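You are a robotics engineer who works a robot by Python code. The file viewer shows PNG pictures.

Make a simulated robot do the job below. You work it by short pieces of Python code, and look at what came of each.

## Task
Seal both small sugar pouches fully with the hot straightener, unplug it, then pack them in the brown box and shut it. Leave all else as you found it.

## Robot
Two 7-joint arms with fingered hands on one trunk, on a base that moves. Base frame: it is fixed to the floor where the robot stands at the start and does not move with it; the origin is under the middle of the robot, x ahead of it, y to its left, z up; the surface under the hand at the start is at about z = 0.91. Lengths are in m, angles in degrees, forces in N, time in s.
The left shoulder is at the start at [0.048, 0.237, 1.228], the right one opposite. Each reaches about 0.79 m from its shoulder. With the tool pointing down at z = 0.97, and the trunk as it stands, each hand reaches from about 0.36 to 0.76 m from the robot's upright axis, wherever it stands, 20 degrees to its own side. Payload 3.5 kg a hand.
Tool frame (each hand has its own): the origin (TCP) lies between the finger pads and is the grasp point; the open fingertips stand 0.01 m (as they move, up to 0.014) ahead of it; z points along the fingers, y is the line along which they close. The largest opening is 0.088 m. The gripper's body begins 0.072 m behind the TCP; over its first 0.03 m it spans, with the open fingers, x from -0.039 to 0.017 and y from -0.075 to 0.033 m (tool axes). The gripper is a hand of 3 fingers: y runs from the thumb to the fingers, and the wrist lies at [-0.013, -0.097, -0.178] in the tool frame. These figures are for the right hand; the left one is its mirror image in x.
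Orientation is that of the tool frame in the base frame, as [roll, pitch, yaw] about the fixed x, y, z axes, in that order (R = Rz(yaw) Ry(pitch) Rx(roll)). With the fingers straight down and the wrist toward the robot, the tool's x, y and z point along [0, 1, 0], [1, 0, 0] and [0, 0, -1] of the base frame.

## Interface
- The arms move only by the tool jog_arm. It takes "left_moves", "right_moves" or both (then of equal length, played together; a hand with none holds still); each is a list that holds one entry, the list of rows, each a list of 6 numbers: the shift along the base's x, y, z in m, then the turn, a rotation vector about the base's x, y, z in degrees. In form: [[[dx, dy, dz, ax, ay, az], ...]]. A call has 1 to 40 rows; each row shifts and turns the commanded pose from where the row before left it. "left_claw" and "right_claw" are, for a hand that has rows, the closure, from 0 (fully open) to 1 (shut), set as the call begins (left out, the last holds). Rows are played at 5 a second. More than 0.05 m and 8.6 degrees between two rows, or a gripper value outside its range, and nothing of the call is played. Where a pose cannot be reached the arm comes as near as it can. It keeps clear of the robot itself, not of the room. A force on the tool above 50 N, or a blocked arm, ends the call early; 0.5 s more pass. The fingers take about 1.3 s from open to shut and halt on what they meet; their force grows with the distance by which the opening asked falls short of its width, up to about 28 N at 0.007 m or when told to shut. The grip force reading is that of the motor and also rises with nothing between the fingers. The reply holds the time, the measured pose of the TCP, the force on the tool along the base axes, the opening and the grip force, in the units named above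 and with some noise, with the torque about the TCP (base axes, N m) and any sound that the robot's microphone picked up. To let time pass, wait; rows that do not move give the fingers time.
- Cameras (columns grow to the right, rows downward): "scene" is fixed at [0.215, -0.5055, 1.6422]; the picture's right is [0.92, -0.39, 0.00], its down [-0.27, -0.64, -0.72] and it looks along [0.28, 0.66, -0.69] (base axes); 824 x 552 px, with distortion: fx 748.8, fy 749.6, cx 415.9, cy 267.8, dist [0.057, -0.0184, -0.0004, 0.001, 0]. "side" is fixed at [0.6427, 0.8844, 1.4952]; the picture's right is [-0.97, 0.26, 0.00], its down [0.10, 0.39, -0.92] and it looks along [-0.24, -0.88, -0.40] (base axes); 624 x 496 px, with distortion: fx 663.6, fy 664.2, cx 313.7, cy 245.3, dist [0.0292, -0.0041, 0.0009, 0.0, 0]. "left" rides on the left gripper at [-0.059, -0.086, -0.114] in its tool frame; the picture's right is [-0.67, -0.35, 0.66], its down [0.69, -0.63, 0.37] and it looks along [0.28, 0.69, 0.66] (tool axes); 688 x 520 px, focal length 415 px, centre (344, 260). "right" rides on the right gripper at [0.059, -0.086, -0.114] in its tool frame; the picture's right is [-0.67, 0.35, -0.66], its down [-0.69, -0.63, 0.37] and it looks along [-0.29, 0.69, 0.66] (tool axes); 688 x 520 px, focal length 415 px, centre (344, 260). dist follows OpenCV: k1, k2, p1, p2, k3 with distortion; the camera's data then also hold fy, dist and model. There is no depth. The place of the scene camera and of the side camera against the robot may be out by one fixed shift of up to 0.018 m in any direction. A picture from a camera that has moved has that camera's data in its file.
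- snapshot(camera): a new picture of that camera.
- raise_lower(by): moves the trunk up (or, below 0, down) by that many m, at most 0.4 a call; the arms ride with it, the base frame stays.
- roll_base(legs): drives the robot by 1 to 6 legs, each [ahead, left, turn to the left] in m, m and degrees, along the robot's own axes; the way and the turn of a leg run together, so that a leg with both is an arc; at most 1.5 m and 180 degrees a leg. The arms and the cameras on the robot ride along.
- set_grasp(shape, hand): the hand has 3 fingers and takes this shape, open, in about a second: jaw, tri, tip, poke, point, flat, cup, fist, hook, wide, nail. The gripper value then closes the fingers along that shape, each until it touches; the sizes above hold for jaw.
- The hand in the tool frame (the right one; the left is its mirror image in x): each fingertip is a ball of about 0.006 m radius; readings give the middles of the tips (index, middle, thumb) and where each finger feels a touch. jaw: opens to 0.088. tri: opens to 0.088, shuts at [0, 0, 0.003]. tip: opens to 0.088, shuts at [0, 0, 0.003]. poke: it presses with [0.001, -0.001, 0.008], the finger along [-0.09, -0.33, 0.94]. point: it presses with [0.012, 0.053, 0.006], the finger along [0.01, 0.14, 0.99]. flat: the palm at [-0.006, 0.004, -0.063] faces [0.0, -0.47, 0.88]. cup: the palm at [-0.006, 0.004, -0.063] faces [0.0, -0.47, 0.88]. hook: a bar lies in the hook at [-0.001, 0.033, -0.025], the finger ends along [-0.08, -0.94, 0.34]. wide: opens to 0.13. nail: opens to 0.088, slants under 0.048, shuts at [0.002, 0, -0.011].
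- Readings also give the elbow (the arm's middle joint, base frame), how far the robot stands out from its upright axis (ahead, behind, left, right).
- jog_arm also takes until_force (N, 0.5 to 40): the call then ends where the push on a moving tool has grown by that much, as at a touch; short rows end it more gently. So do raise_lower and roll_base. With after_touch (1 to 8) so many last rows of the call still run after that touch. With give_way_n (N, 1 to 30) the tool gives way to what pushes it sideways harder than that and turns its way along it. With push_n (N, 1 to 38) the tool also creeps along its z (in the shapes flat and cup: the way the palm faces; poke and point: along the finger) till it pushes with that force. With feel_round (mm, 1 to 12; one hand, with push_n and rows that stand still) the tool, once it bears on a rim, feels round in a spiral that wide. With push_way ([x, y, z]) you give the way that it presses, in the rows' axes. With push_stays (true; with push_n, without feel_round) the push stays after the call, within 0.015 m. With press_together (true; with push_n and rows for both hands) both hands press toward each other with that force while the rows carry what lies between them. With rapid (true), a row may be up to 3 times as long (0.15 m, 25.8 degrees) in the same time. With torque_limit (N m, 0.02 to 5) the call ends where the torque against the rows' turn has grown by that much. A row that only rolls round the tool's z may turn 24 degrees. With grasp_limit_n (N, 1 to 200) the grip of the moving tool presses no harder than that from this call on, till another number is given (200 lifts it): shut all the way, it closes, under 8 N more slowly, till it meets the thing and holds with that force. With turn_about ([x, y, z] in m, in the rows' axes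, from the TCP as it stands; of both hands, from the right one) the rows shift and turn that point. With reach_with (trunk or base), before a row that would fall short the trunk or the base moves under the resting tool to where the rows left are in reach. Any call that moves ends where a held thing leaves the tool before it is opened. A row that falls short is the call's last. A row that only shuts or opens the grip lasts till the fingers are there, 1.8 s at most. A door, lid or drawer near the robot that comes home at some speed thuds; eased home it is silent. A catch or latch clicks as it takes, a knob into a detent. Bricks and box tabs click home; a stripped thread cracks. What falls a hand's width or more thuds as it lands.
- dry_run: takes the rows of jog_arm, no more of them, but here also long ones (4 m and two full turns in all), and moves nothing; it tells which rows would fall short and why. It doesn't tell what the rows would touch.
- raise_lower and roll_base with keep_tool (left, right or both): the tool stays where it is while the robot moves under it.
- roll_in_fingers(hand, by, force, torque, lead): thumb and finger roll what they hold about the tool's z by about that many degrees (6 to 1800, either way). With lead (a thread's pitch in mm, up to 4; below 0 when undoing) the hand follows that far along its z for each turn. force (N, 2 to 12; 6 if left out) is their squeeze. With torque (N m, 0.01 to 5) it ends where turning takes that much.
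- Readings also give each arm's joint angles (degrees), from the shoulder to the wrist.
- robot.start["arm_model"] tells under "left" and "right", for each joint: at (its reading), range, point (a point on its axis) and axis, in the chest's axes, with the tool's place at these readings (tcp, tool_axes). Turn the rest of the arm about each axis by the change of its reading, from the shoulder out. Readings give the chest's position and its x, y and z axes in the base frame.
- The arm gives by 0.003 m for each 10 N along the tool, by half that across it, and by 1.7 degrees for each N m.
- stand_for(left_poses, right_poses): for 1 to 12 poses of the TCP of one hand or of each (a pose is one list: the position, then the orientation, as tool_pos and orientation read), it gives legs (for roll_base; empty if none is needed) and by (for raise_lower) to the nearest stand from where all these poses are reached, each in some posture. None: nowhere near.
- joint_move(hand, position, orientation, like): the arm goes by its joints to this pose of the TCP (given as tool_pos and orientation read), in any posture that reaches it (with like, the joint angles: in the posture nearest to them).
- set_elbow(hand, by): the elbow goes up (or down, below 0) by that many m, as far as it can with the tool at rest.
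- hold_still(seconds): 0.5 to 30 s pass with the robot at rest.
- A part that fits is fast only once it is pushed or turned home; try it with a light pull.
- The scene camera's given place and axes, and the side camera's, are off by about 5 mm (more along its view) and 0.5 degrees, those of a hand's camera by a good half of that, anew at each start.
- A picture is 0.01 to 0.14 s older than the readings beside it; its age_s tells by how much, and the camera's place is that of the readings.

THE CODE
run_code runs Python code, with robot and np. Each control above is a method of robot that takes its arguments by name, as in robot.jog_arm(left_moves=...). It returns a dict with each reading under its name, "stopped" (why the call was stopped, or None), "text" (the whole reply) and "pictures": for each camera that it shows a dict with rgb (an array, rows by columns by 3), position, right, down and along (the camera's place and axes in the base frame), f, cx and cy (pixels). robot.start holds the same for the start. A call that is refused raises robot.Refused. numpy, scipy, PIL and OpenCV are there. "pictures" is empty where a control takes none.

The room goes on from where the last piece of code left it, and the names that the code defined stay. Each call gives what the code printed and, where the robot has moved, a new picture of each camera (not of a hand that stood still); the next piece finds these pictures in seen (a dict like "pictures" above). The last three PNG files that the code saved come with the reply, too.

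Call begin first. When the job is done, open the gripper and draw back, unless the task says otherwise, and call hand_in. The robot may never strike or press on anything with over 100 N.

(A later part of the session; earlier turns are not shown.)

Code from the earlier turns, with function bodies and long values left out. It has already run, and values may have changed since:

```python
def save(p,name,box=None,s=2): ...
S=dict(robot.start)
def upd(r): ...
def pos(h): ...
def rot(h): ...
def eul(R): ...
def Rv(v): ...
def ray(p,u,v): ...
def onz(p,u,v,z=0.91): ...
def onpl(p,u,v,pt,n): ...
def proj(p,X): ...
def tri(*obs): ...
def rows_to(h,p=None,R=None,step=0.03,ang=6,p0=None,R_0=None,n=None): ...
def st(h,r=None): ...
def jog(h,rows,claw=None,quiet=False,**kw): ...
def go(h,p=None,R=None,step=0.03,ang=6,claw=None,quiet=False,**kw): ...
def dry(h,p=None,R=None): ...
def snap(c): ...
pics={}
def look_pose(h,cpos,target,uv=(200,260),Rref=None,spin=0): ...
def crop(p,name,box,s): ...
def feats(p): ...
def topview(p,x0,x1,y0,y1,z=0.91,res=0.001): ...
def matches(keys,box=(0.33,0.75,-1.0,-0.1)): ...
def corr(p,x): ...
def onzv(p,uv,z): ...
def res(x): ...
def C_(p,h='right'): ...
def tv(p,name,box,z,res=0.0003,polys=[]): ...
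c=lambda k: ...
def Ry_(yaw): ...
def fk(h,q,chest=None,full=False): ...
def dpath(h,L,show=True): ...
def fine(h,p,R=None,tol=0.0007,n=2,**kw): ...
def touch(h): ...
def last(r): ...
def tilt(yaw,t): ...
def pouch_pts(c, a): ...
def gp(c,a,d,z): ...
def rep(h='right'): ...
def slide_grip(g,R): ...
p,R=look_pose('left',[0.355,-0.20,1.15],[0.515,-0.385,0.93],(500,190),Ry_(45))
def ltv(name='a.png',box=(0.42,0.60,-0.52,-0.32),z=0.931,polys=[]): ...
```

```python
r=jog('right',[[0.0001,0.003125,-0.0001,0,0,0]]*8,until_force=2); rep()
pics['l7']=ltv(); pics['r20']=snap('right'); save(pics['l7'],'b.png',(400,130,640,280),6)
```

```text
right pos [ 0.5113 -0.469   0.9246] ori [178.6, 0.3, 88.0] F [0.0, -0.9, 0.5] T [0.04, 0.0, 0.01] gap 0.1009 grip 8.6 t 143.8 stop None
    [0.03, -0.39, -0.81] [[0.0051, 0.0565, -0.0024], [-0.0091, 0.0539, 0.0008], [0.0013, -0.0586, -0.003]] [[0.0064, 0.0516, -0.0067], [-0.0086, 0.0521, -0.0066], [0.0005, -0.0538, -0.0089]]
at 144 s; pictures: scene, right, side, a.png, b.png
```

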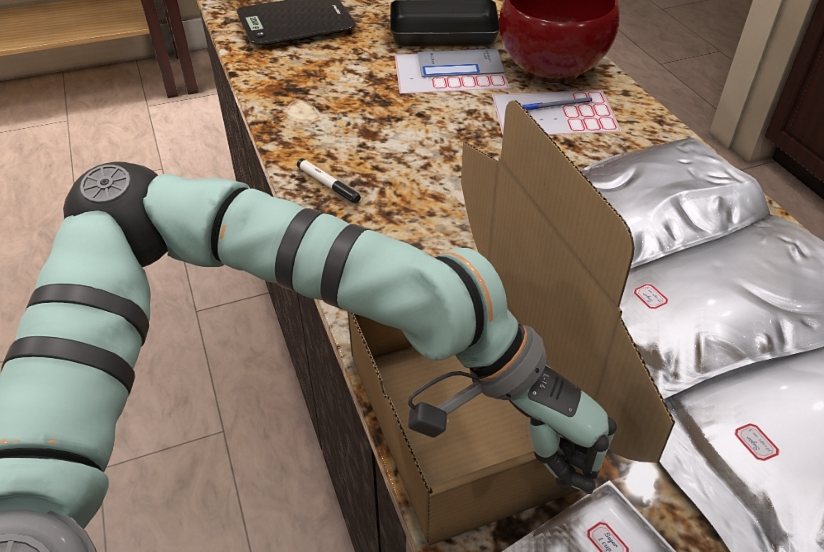

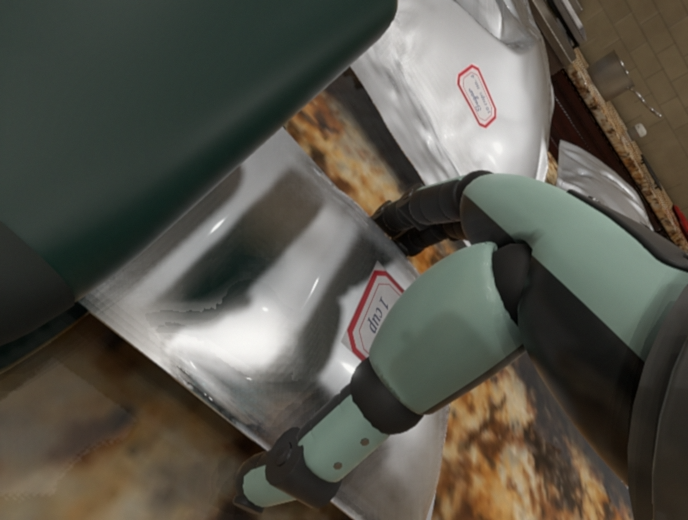

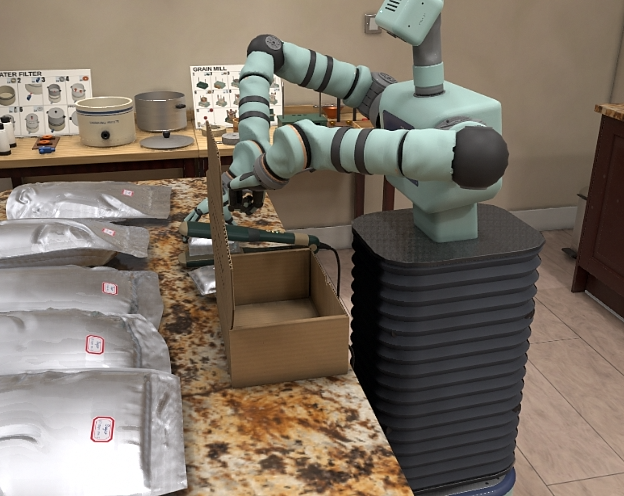

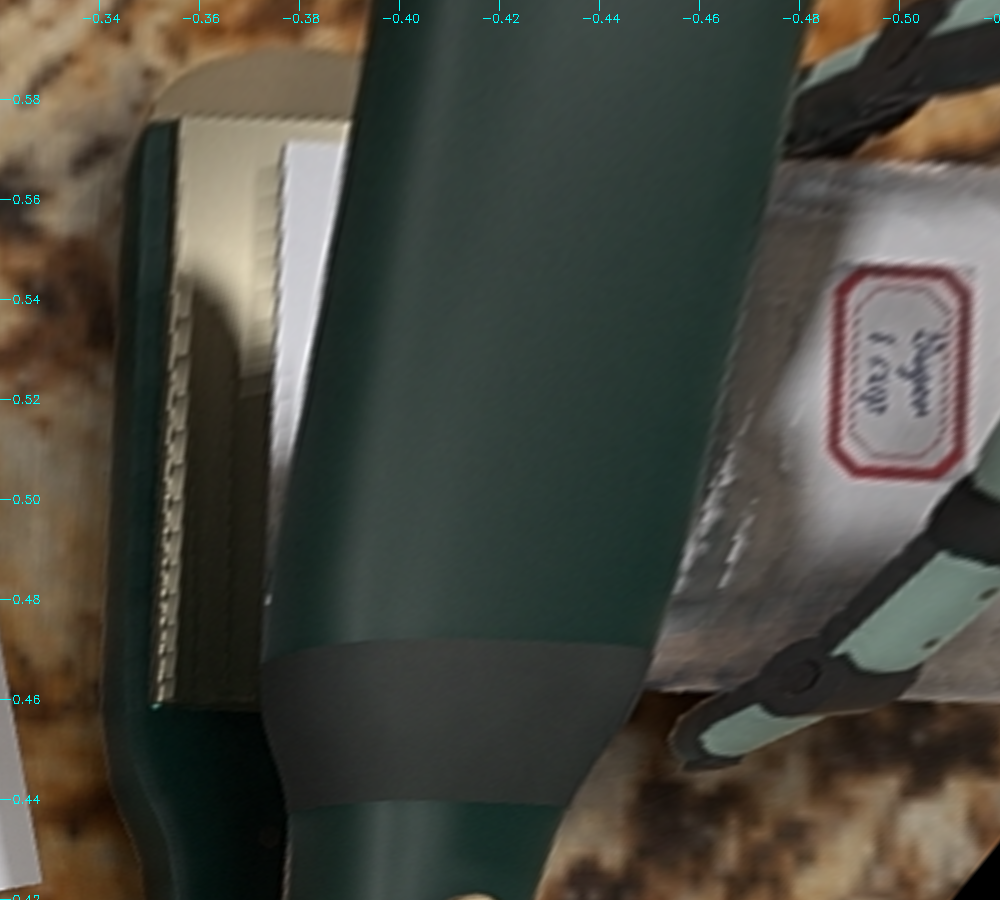

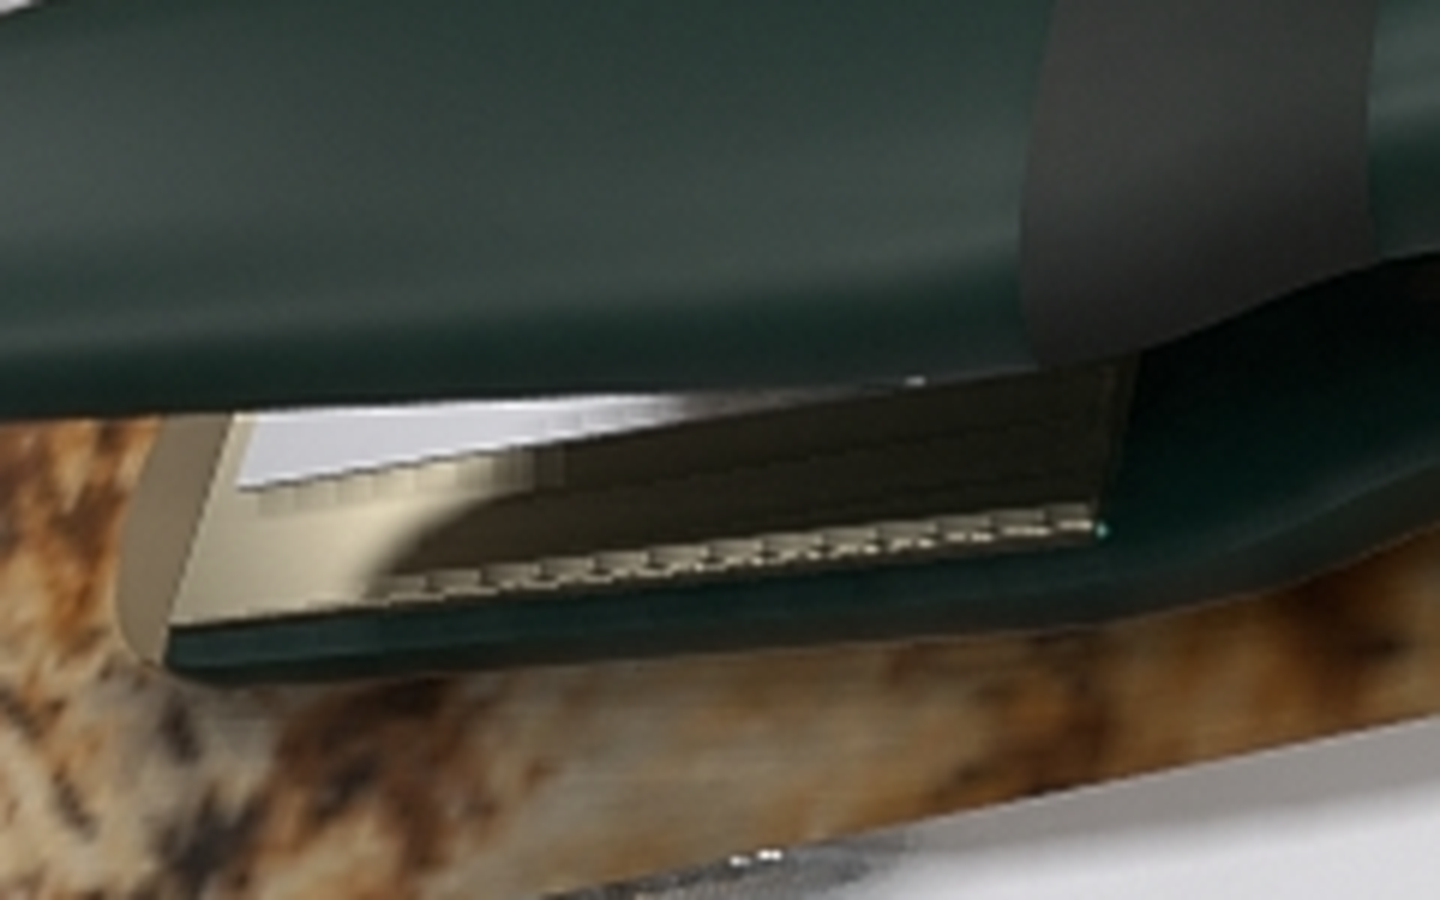

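```python
r=jog('right',[[0.0005,0.001,-0.001,0,0,0]])
jog('right',[[0]*6]*2,claw=0.17); jog('right',[[0]*6]*2,claw=0.03)
go('right',pos('right')+[0,0,0.12],step=0.02)
pics['l8']=ltv(); save(pics['l8'],'b.png',(400,130,640,280),6)
```

```text
right pos [ 0.5118 -0.4684  0.9249] ori [178.5, 0.2, 88.2] F [-0.3, -1.4, 2.5] T [0.03, 0.05, -0.01] gap 0.1009 grip 8.2 t 144.2 stop None
right pos [ 0.5112 -0.4693  0.9222] ori [178.6, 0.2, 88.0] F [1.0, -0.1, 0.0] T [0.01, 0.02, 0.01] gap 0.1089 grip 0.2 t 145.3 stop None
right pos [ 0.5113 -0.4693  0.9223] ori [178.5, 0.1, 88.1] F [-0.1, 0.1, -0.6] T [-0.01, 0.02, 0.03] gap 0.1257 grip 0.0 t 146.5 stop None
right pos [ 0.5098 -0.4677  1.0433] ori [178.5, 0.1, 88.2] F [-0.3, 0.2, -0.4] T [-0.01, -0.01, 0.02] gap 0.1257 grip 0.0 t 148.1 stop None
at 148 s; pictures: scene, right, side, a.png, b.png
```

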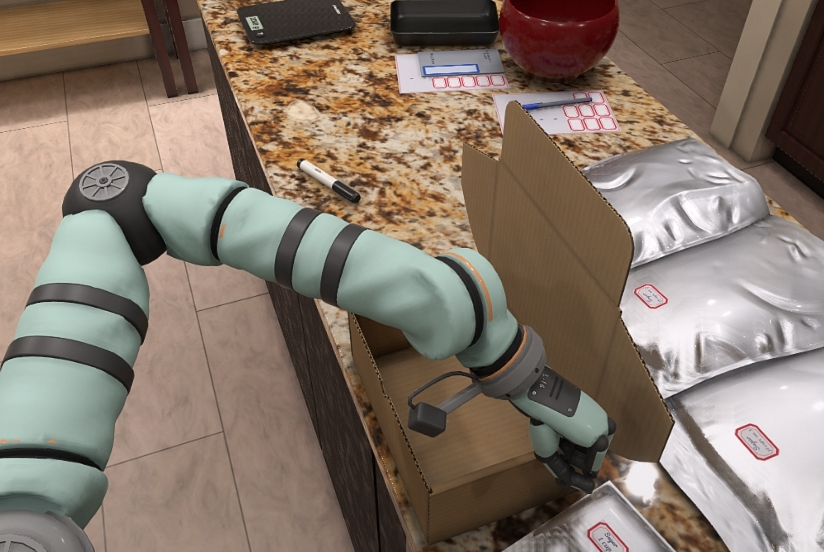

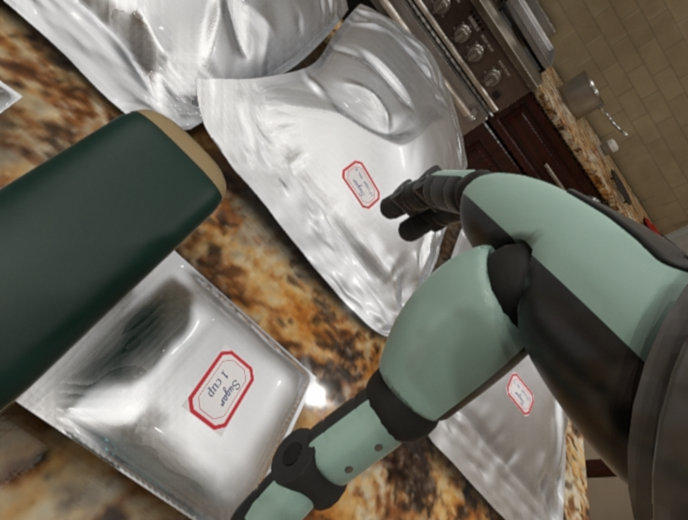

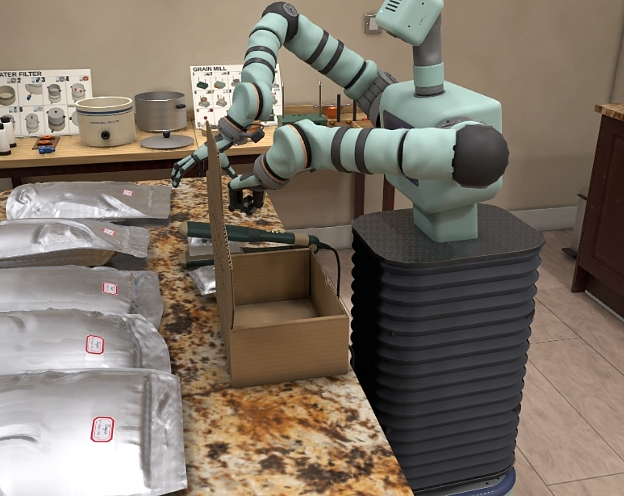

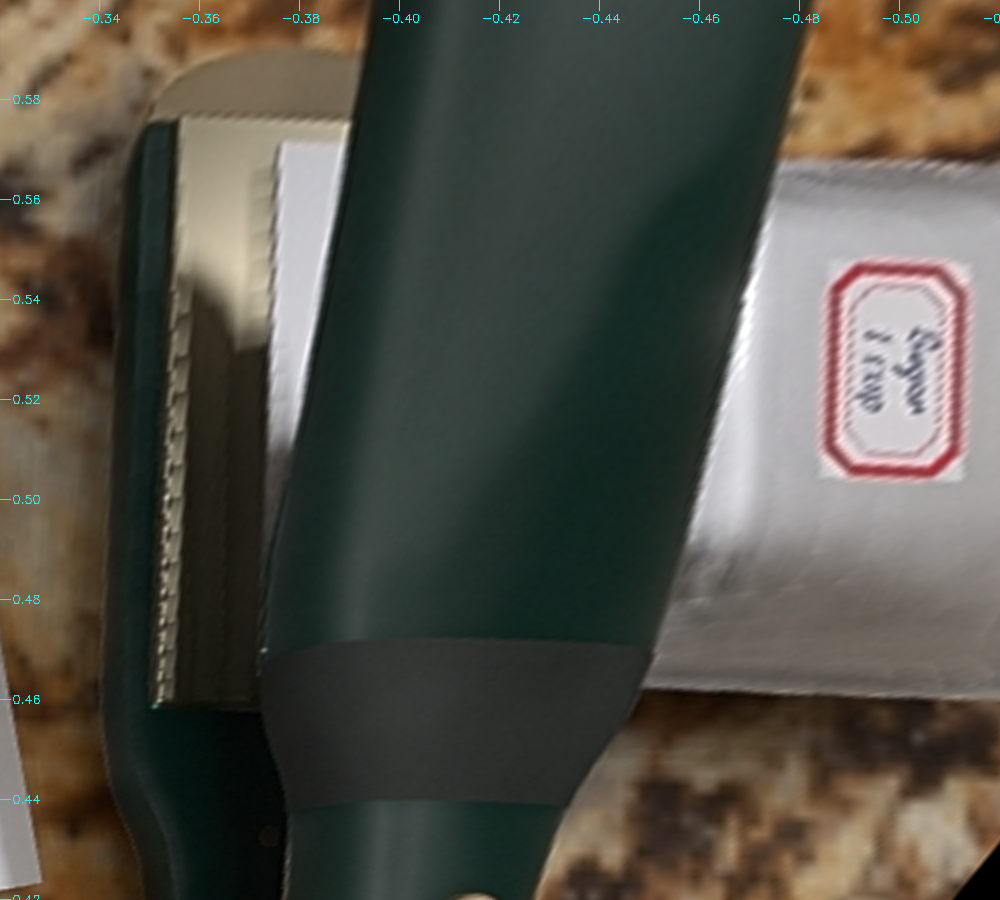

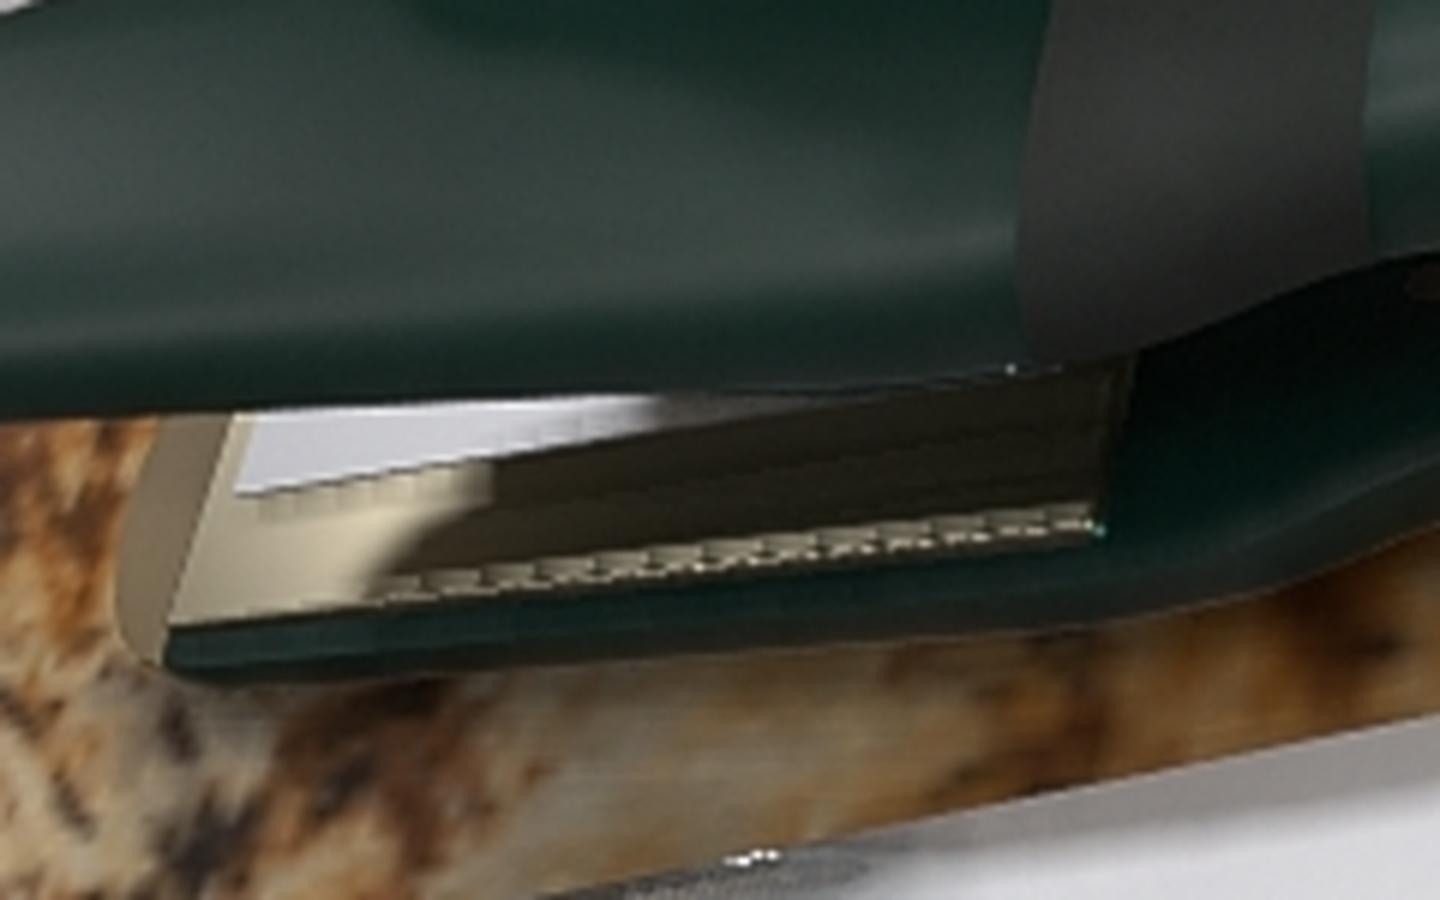

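```python
upd(robot.set_grasp(shape='jaw',hand='right'))
Rp=Ry_(110)
go('right',[0.512,-0.377,1.03],Rp,claw=1.0,grasp_limit_n=10); fine('right',[0.512,-0.377,1.015],Rp,n=1)
print(S['right_fingertips'])
r=jog('right',[[0,0,-0.004,0,0,0]]*8,until_force=1.5)
for i in range(2):
    r=jog('right',[[0.001,0,-0.004,0,0,0]]*2+[[0]*6]*3); print(S['right_mean force'])
pics['l9']=snap('left'); save(pics['l9'],'b.png',(340,0,688,280),4)
```

```text
right pos [ 0.5115 -0.3773  1.0309] ori [179.6, 0.2, 109.8] F [-0.3, 0.3, -0.1] T [0.02, -0.02, 0.02] gap 0.0436 grip 0.1 t 150.5 stop None
right pos [ 0.5131 -0.3749  1.0144] ori [-179.8, -0.1, 110.2] F [-0.8, -0.2, 0.1] T [-0.01, 0.01, 0.0] gap 0.0197 grip 0.0 t 151.5 stop None
[[0.0055, 0.0113, 0.003], [-0.0085, 0.0155, 0.0031], [0.0, -0.0168, 0.0021]]
right pos [ 0.5131 -0.3771  0.9932] ori [-179.9, -0.1, 110.2] F [-2.0, 0.0, 1.9] T [0.0, 0.03, -0.02] gap 0.0 grip 9.7 t 153.6 stop stopped in row 7 (right hand): the force on the tool changed by as much as was asked; the commanded pose now lies on the row's line, as far along as the tool got
right pos [ 0.5156 -0.3766  0.9843] ori [-179.8, -0.1, 110.2] F [0.8, 0.0, 1.6] T [0.01, 0.0, 0.01] gap 0.0 grip 10.5 t 154.6 stop None
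[-0.03, 0.32, 1.76]
right pos [ 0.517  -0.3773  0.9758] ori [-179.8, -0.2, 110.2] F [-0.3, -1.1, 2.7] T [0.03, 0.02, 0.04] gap 0.0 grip 10.3 t 155.7 stop None
[-0.65, -0.04, 2.05]
at 156 s; pictures: scene, right, side, b.png
```

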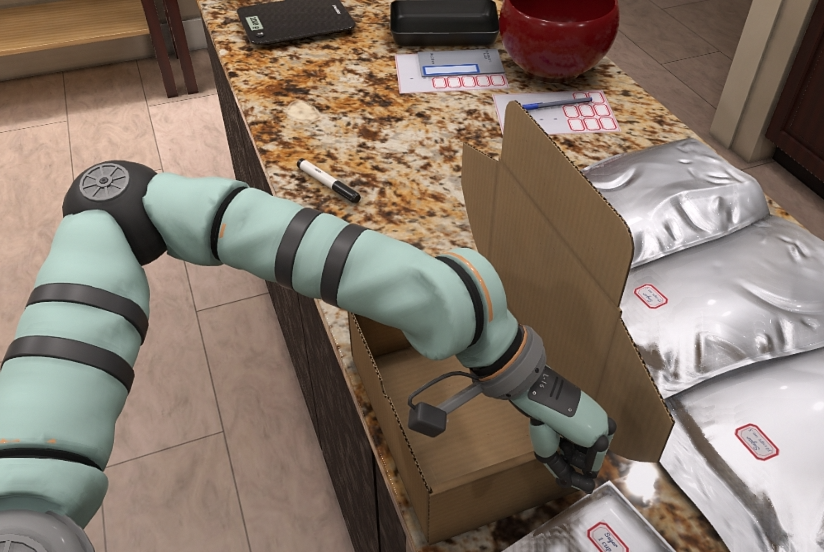

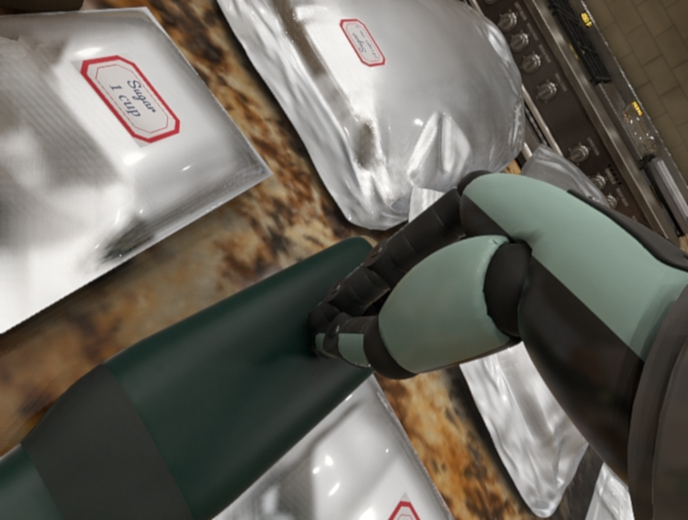

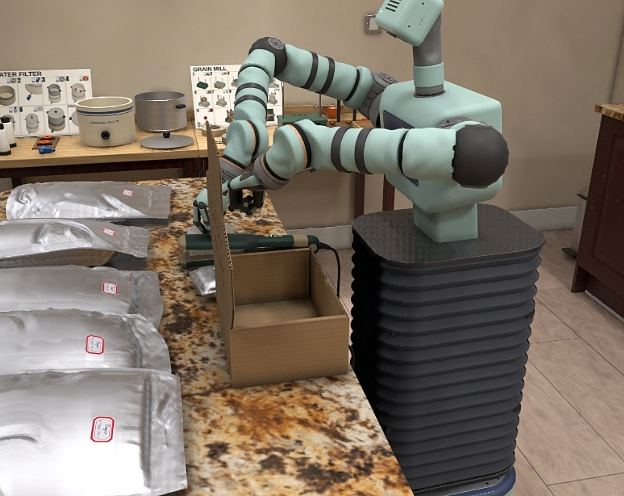

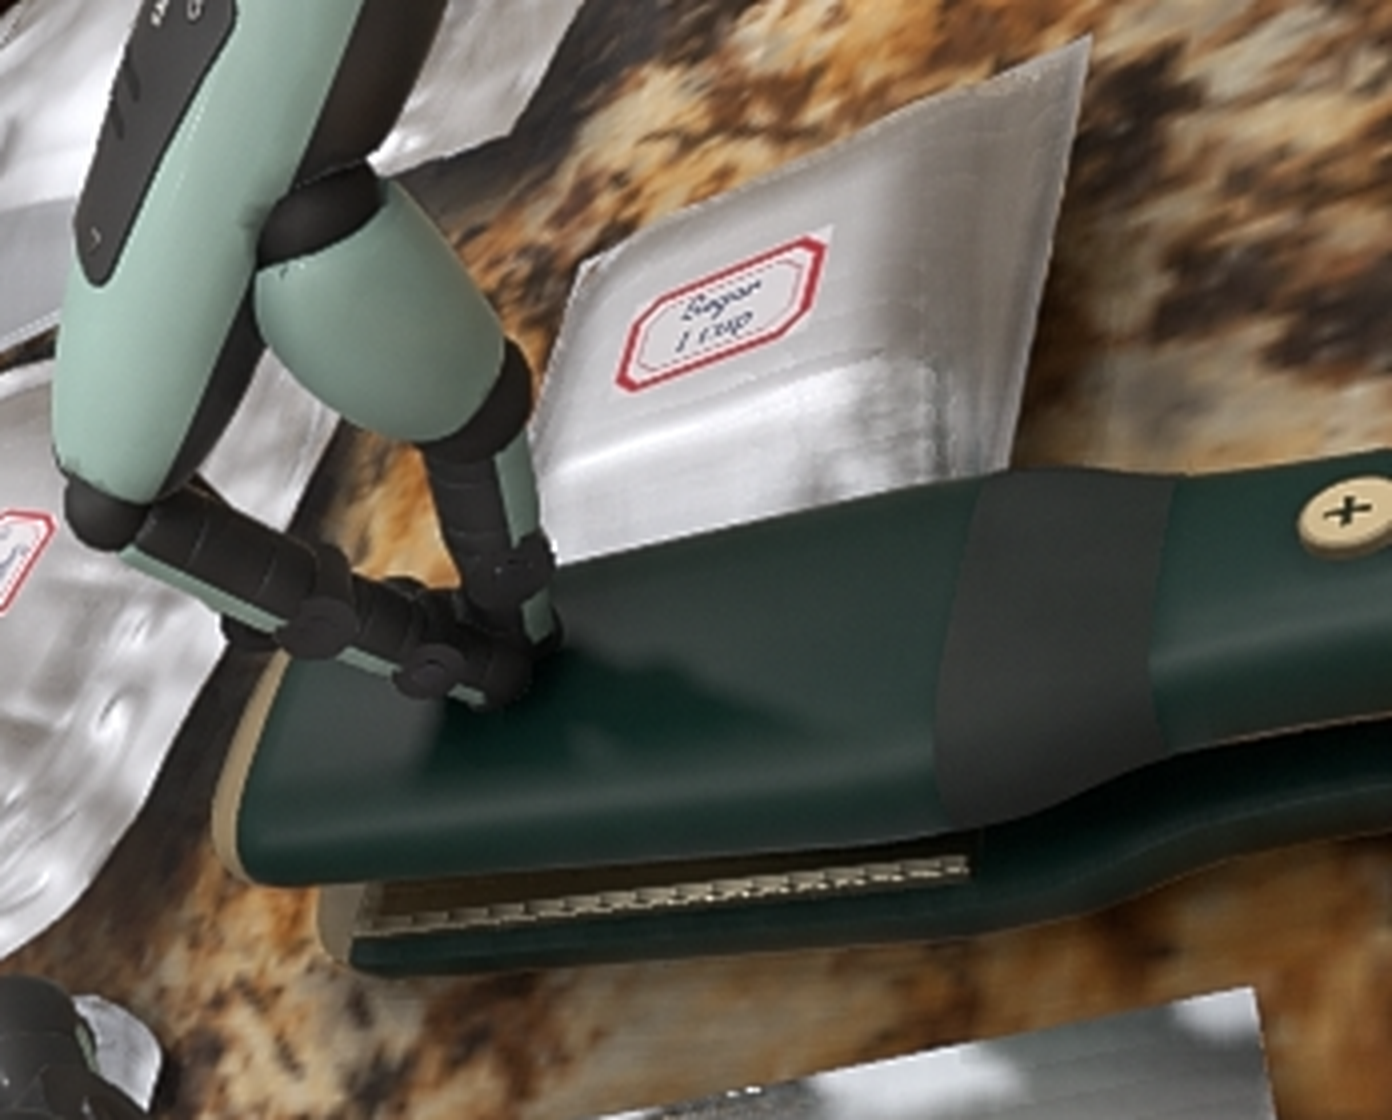

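```python
def clamp(hold_rows=13):
    r=jog('right',[[0.0004,0,-0.004,0,0,0]]*8,until_force=6); t0=S['clock']
    if not r['stopped']: print('no contact'); return
    r=jog('right',[[0,0,-0.004,0,0,0]]+[[0]*6]*hold_rows); print(S['right_mean force']); last(r)
    pc=r['pictures']; pl=snap('left')
    r=jog('right',[[-0.001,0,0.01,0,0,0]]*6); print('clamped about',S['clock']-t0-1.2)
    return pl
pl=clamp()
save(pl,'c.png',(340,0,688,280),4)
pics['l10']=ltv(); save(pics['l10'],'b.png',(400,130,640,280),6)
```

```text
right pos [ 0.519  -0.3769  0.9601] ori [-179.8, -0.2, 110.2] F [-0.2, 0.5, 4.1] T [0.0, 0.01, 0.02] gap 0.0 grip 9.5 t 157.5 stop stopped in row 7 (right hand): the force on the tool changed by as much as was asked; the commanded pose now lies on the row's line, as far along as the tool got
right pos [ 0.5191 -0.3783  0.9604] ori [180.0, -0.1, 110.2] F [1.5, -1.2, 10.6] T [0.04, 0.03, -0.07] gap 0.0 grip 9.6 t 160.5 stop None
[0.51, 0.22, 11.03]
clock: 160.5
left_tool_pos: [0.4744, -0.2301, 1.0519]
left_orientation: [170.6, 0.0, 46.3]
left_wrist_force: [-0.1, 0.3, 0.0]
left_mean force: [0.05, 0.12, -0.02]
left_torque: [-0.02, 0.0, -0.04]
left_finger_gap: 0.0001
left_grip_force: 0.1
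left_shape: fist
left_fingertips: [[-0.0038, -0.0042, -0.0474], [0.0083, -0.006, -0.0482], [-0.0168, 0.0152, -0.0159]]
right_tool_pos: [0.5191, -0.3783, 0.9604]
right_orientation: [180.0, -0.1, 110.2]
right_wrist_force: [1.5, -1.2, 10.6]
right_mean force: [0.51, 0.22, 11.03]
right_torque: [0.04, 0.03, -0.07]
right_finger_gap: 0.0
right_grip_force: 9.6
right_shape: jaw
right_fingertips: [[0.0039, 0.002, 0.003], [-0.0101, 0.0019, 0.0018], [-0.0022, -0.0027, 0.0012]]
right pos [ 0.5125 -0.3759  1.014 ] ori [-179.8, -0.1, 110.4] F [-0.4, 0.6, -0.2] T [0.03, 0.03, 0.02] gap 0.0 grip 9.7 t 162.2 stop None
clamped about 3.4999999999999885
at 162 s; pictures: scene, right, side, c.png, a.png, b.png
```

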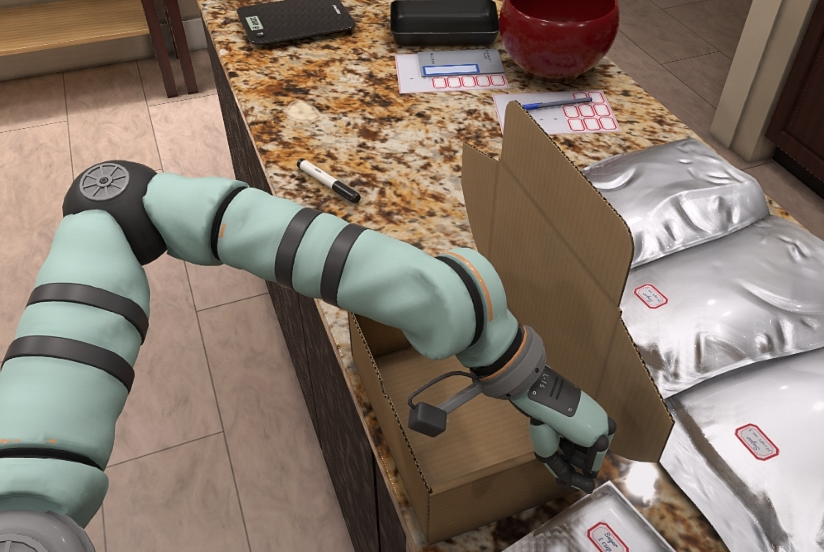

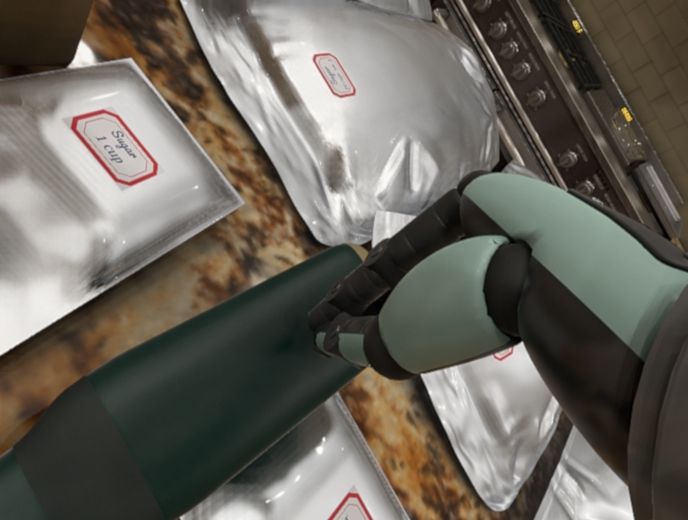

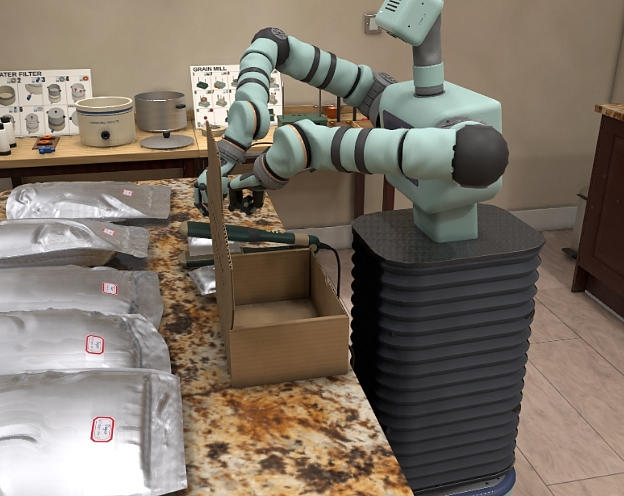

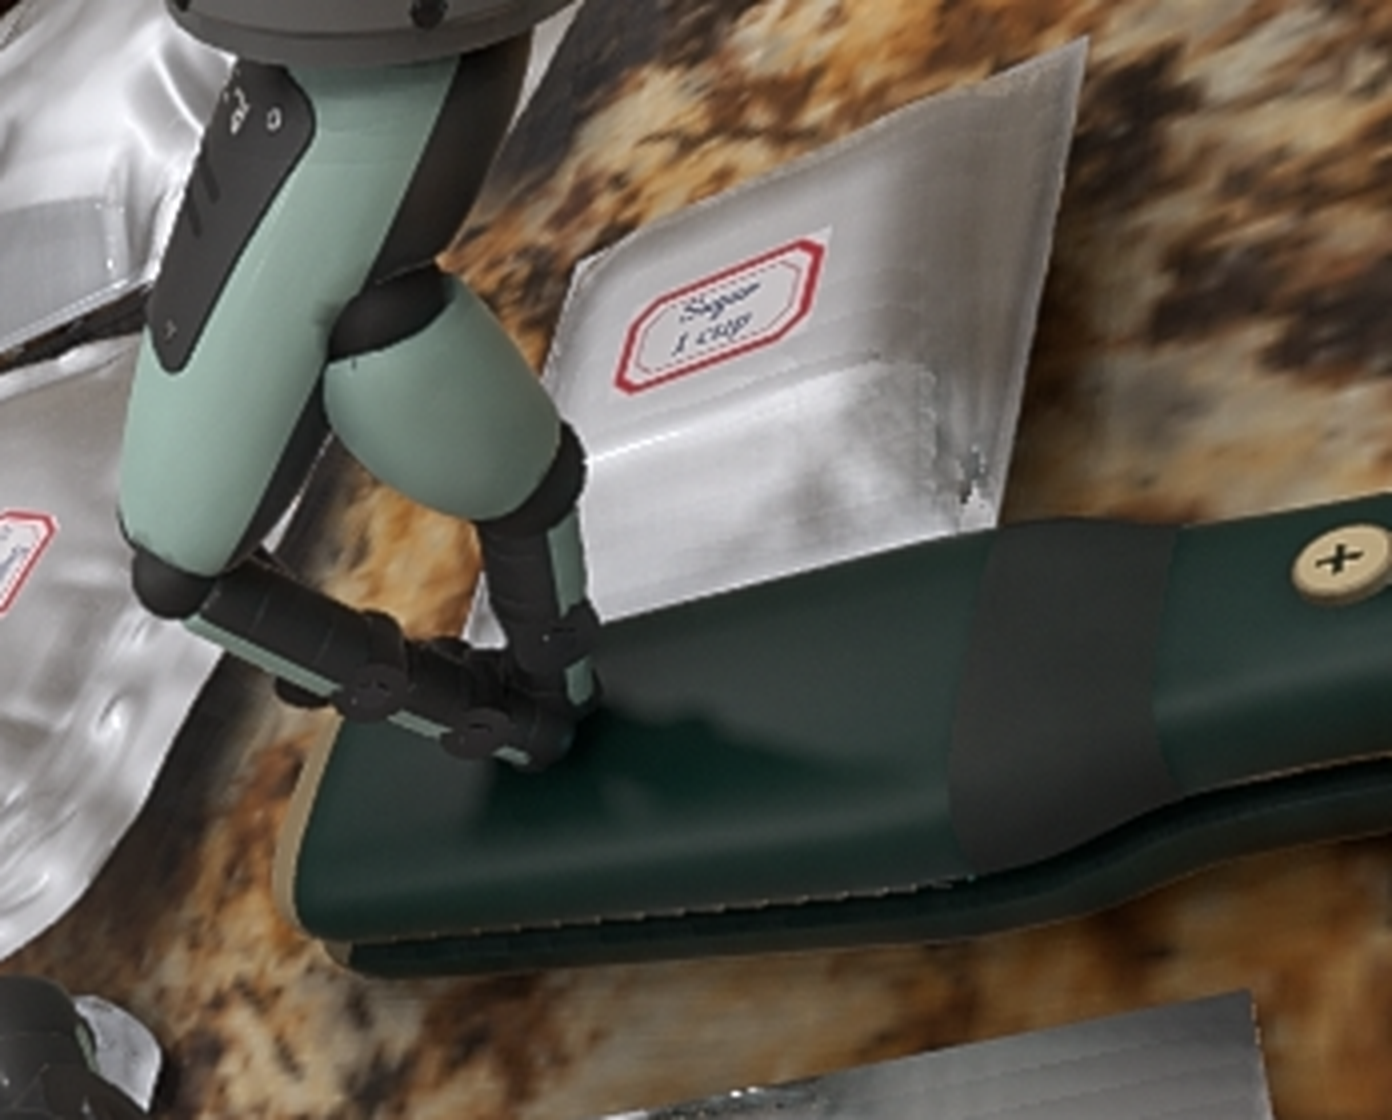

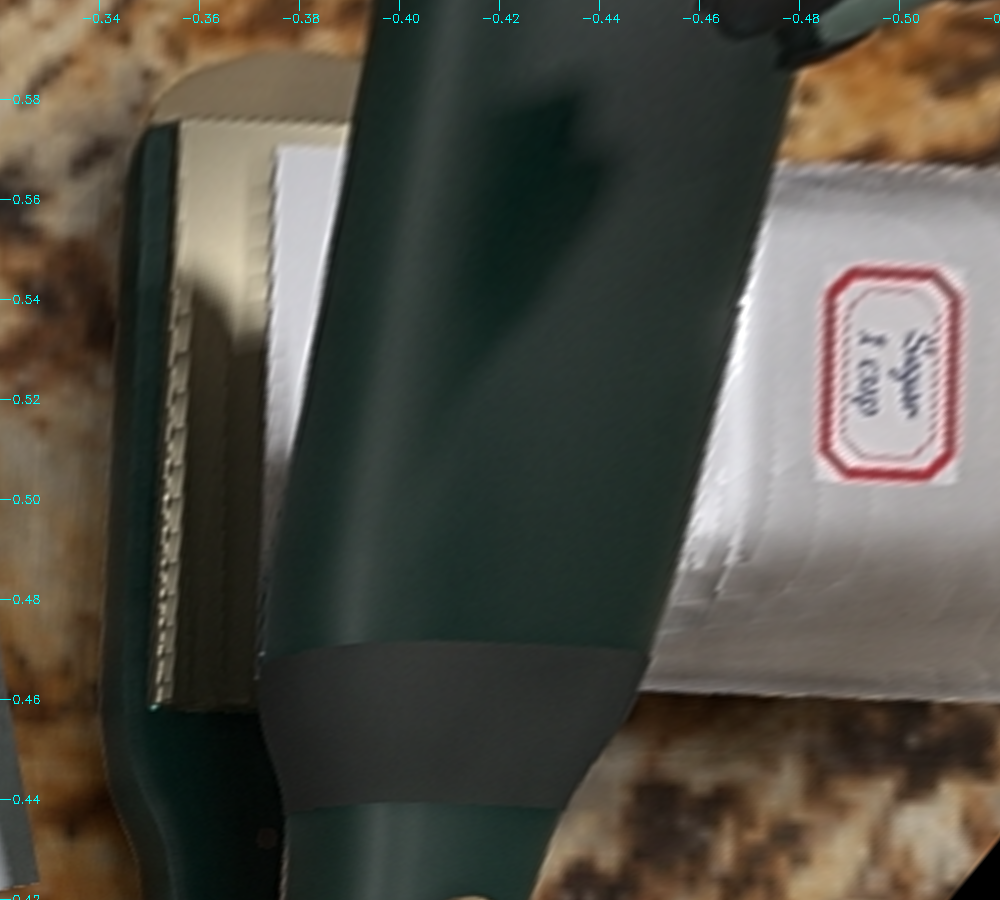

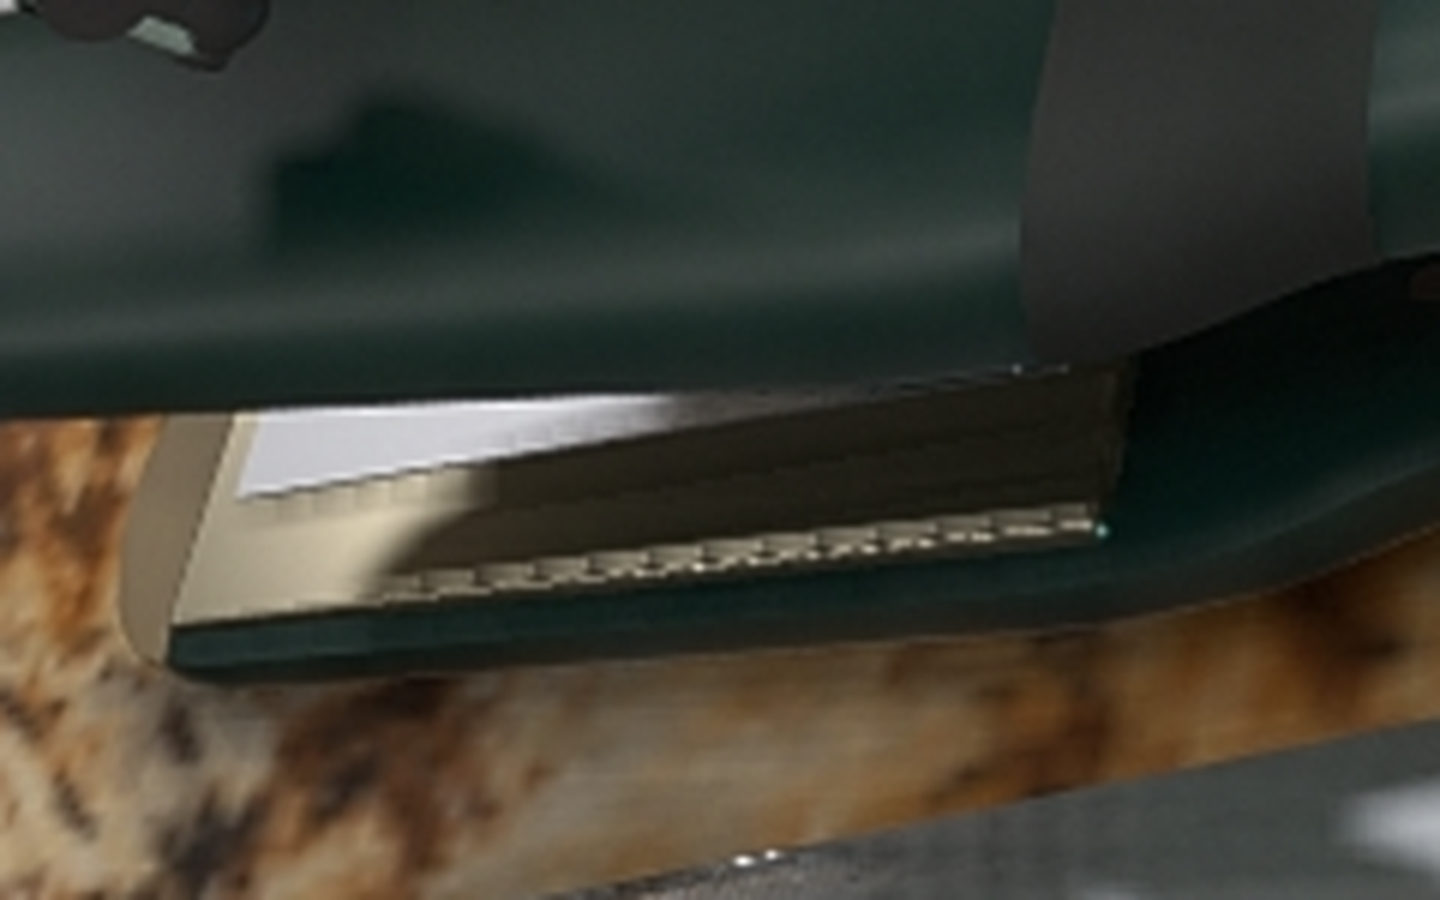

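```python
p,R=look_pose('right',[0.44,-0.56,1.10],[0.515,-0.39,0.93],(210,160),Ry_(135)); print(p,eul(R)); dpath('right',[([p[0],p[1],1.03],R),(p,R)])
LOOKR=(p,R)
go('right',[p[0],p[1],1.03],R); go('right',p,R)
pics['r21']=snap('right'); save(pics['r21'],'b.png',(40,20,400,290),4); tv(C_(pics['r21']),'a.png',(0.44,0.60,-0.48,-0.34),0.933,0.00016)
```

```text
[ 0.5294 -0.5153  0.9839] [177.0833  -7.6035 142.1662]
4 every row is in reach
right pos [ 0.5297 -0.5153  1.0314] ori [176.7, -7.6, 141.8] F [0.3, -1.0, 0.3] T [0.02, 0.0, 0.02] gap 0.0 grip 9.8 t 163.9 stop None
right pos [ 0.5285 -0.5158  0.984 ] ori [177.5, -7.8, 142.3] F [0.4, 0.4, 0.0] T [0.05, -0.01, 0.01] gap 0.0 grip 9.7 t 164.9 stop None
at 165 s; pictures: scene, right, side, b.png, a.png
```

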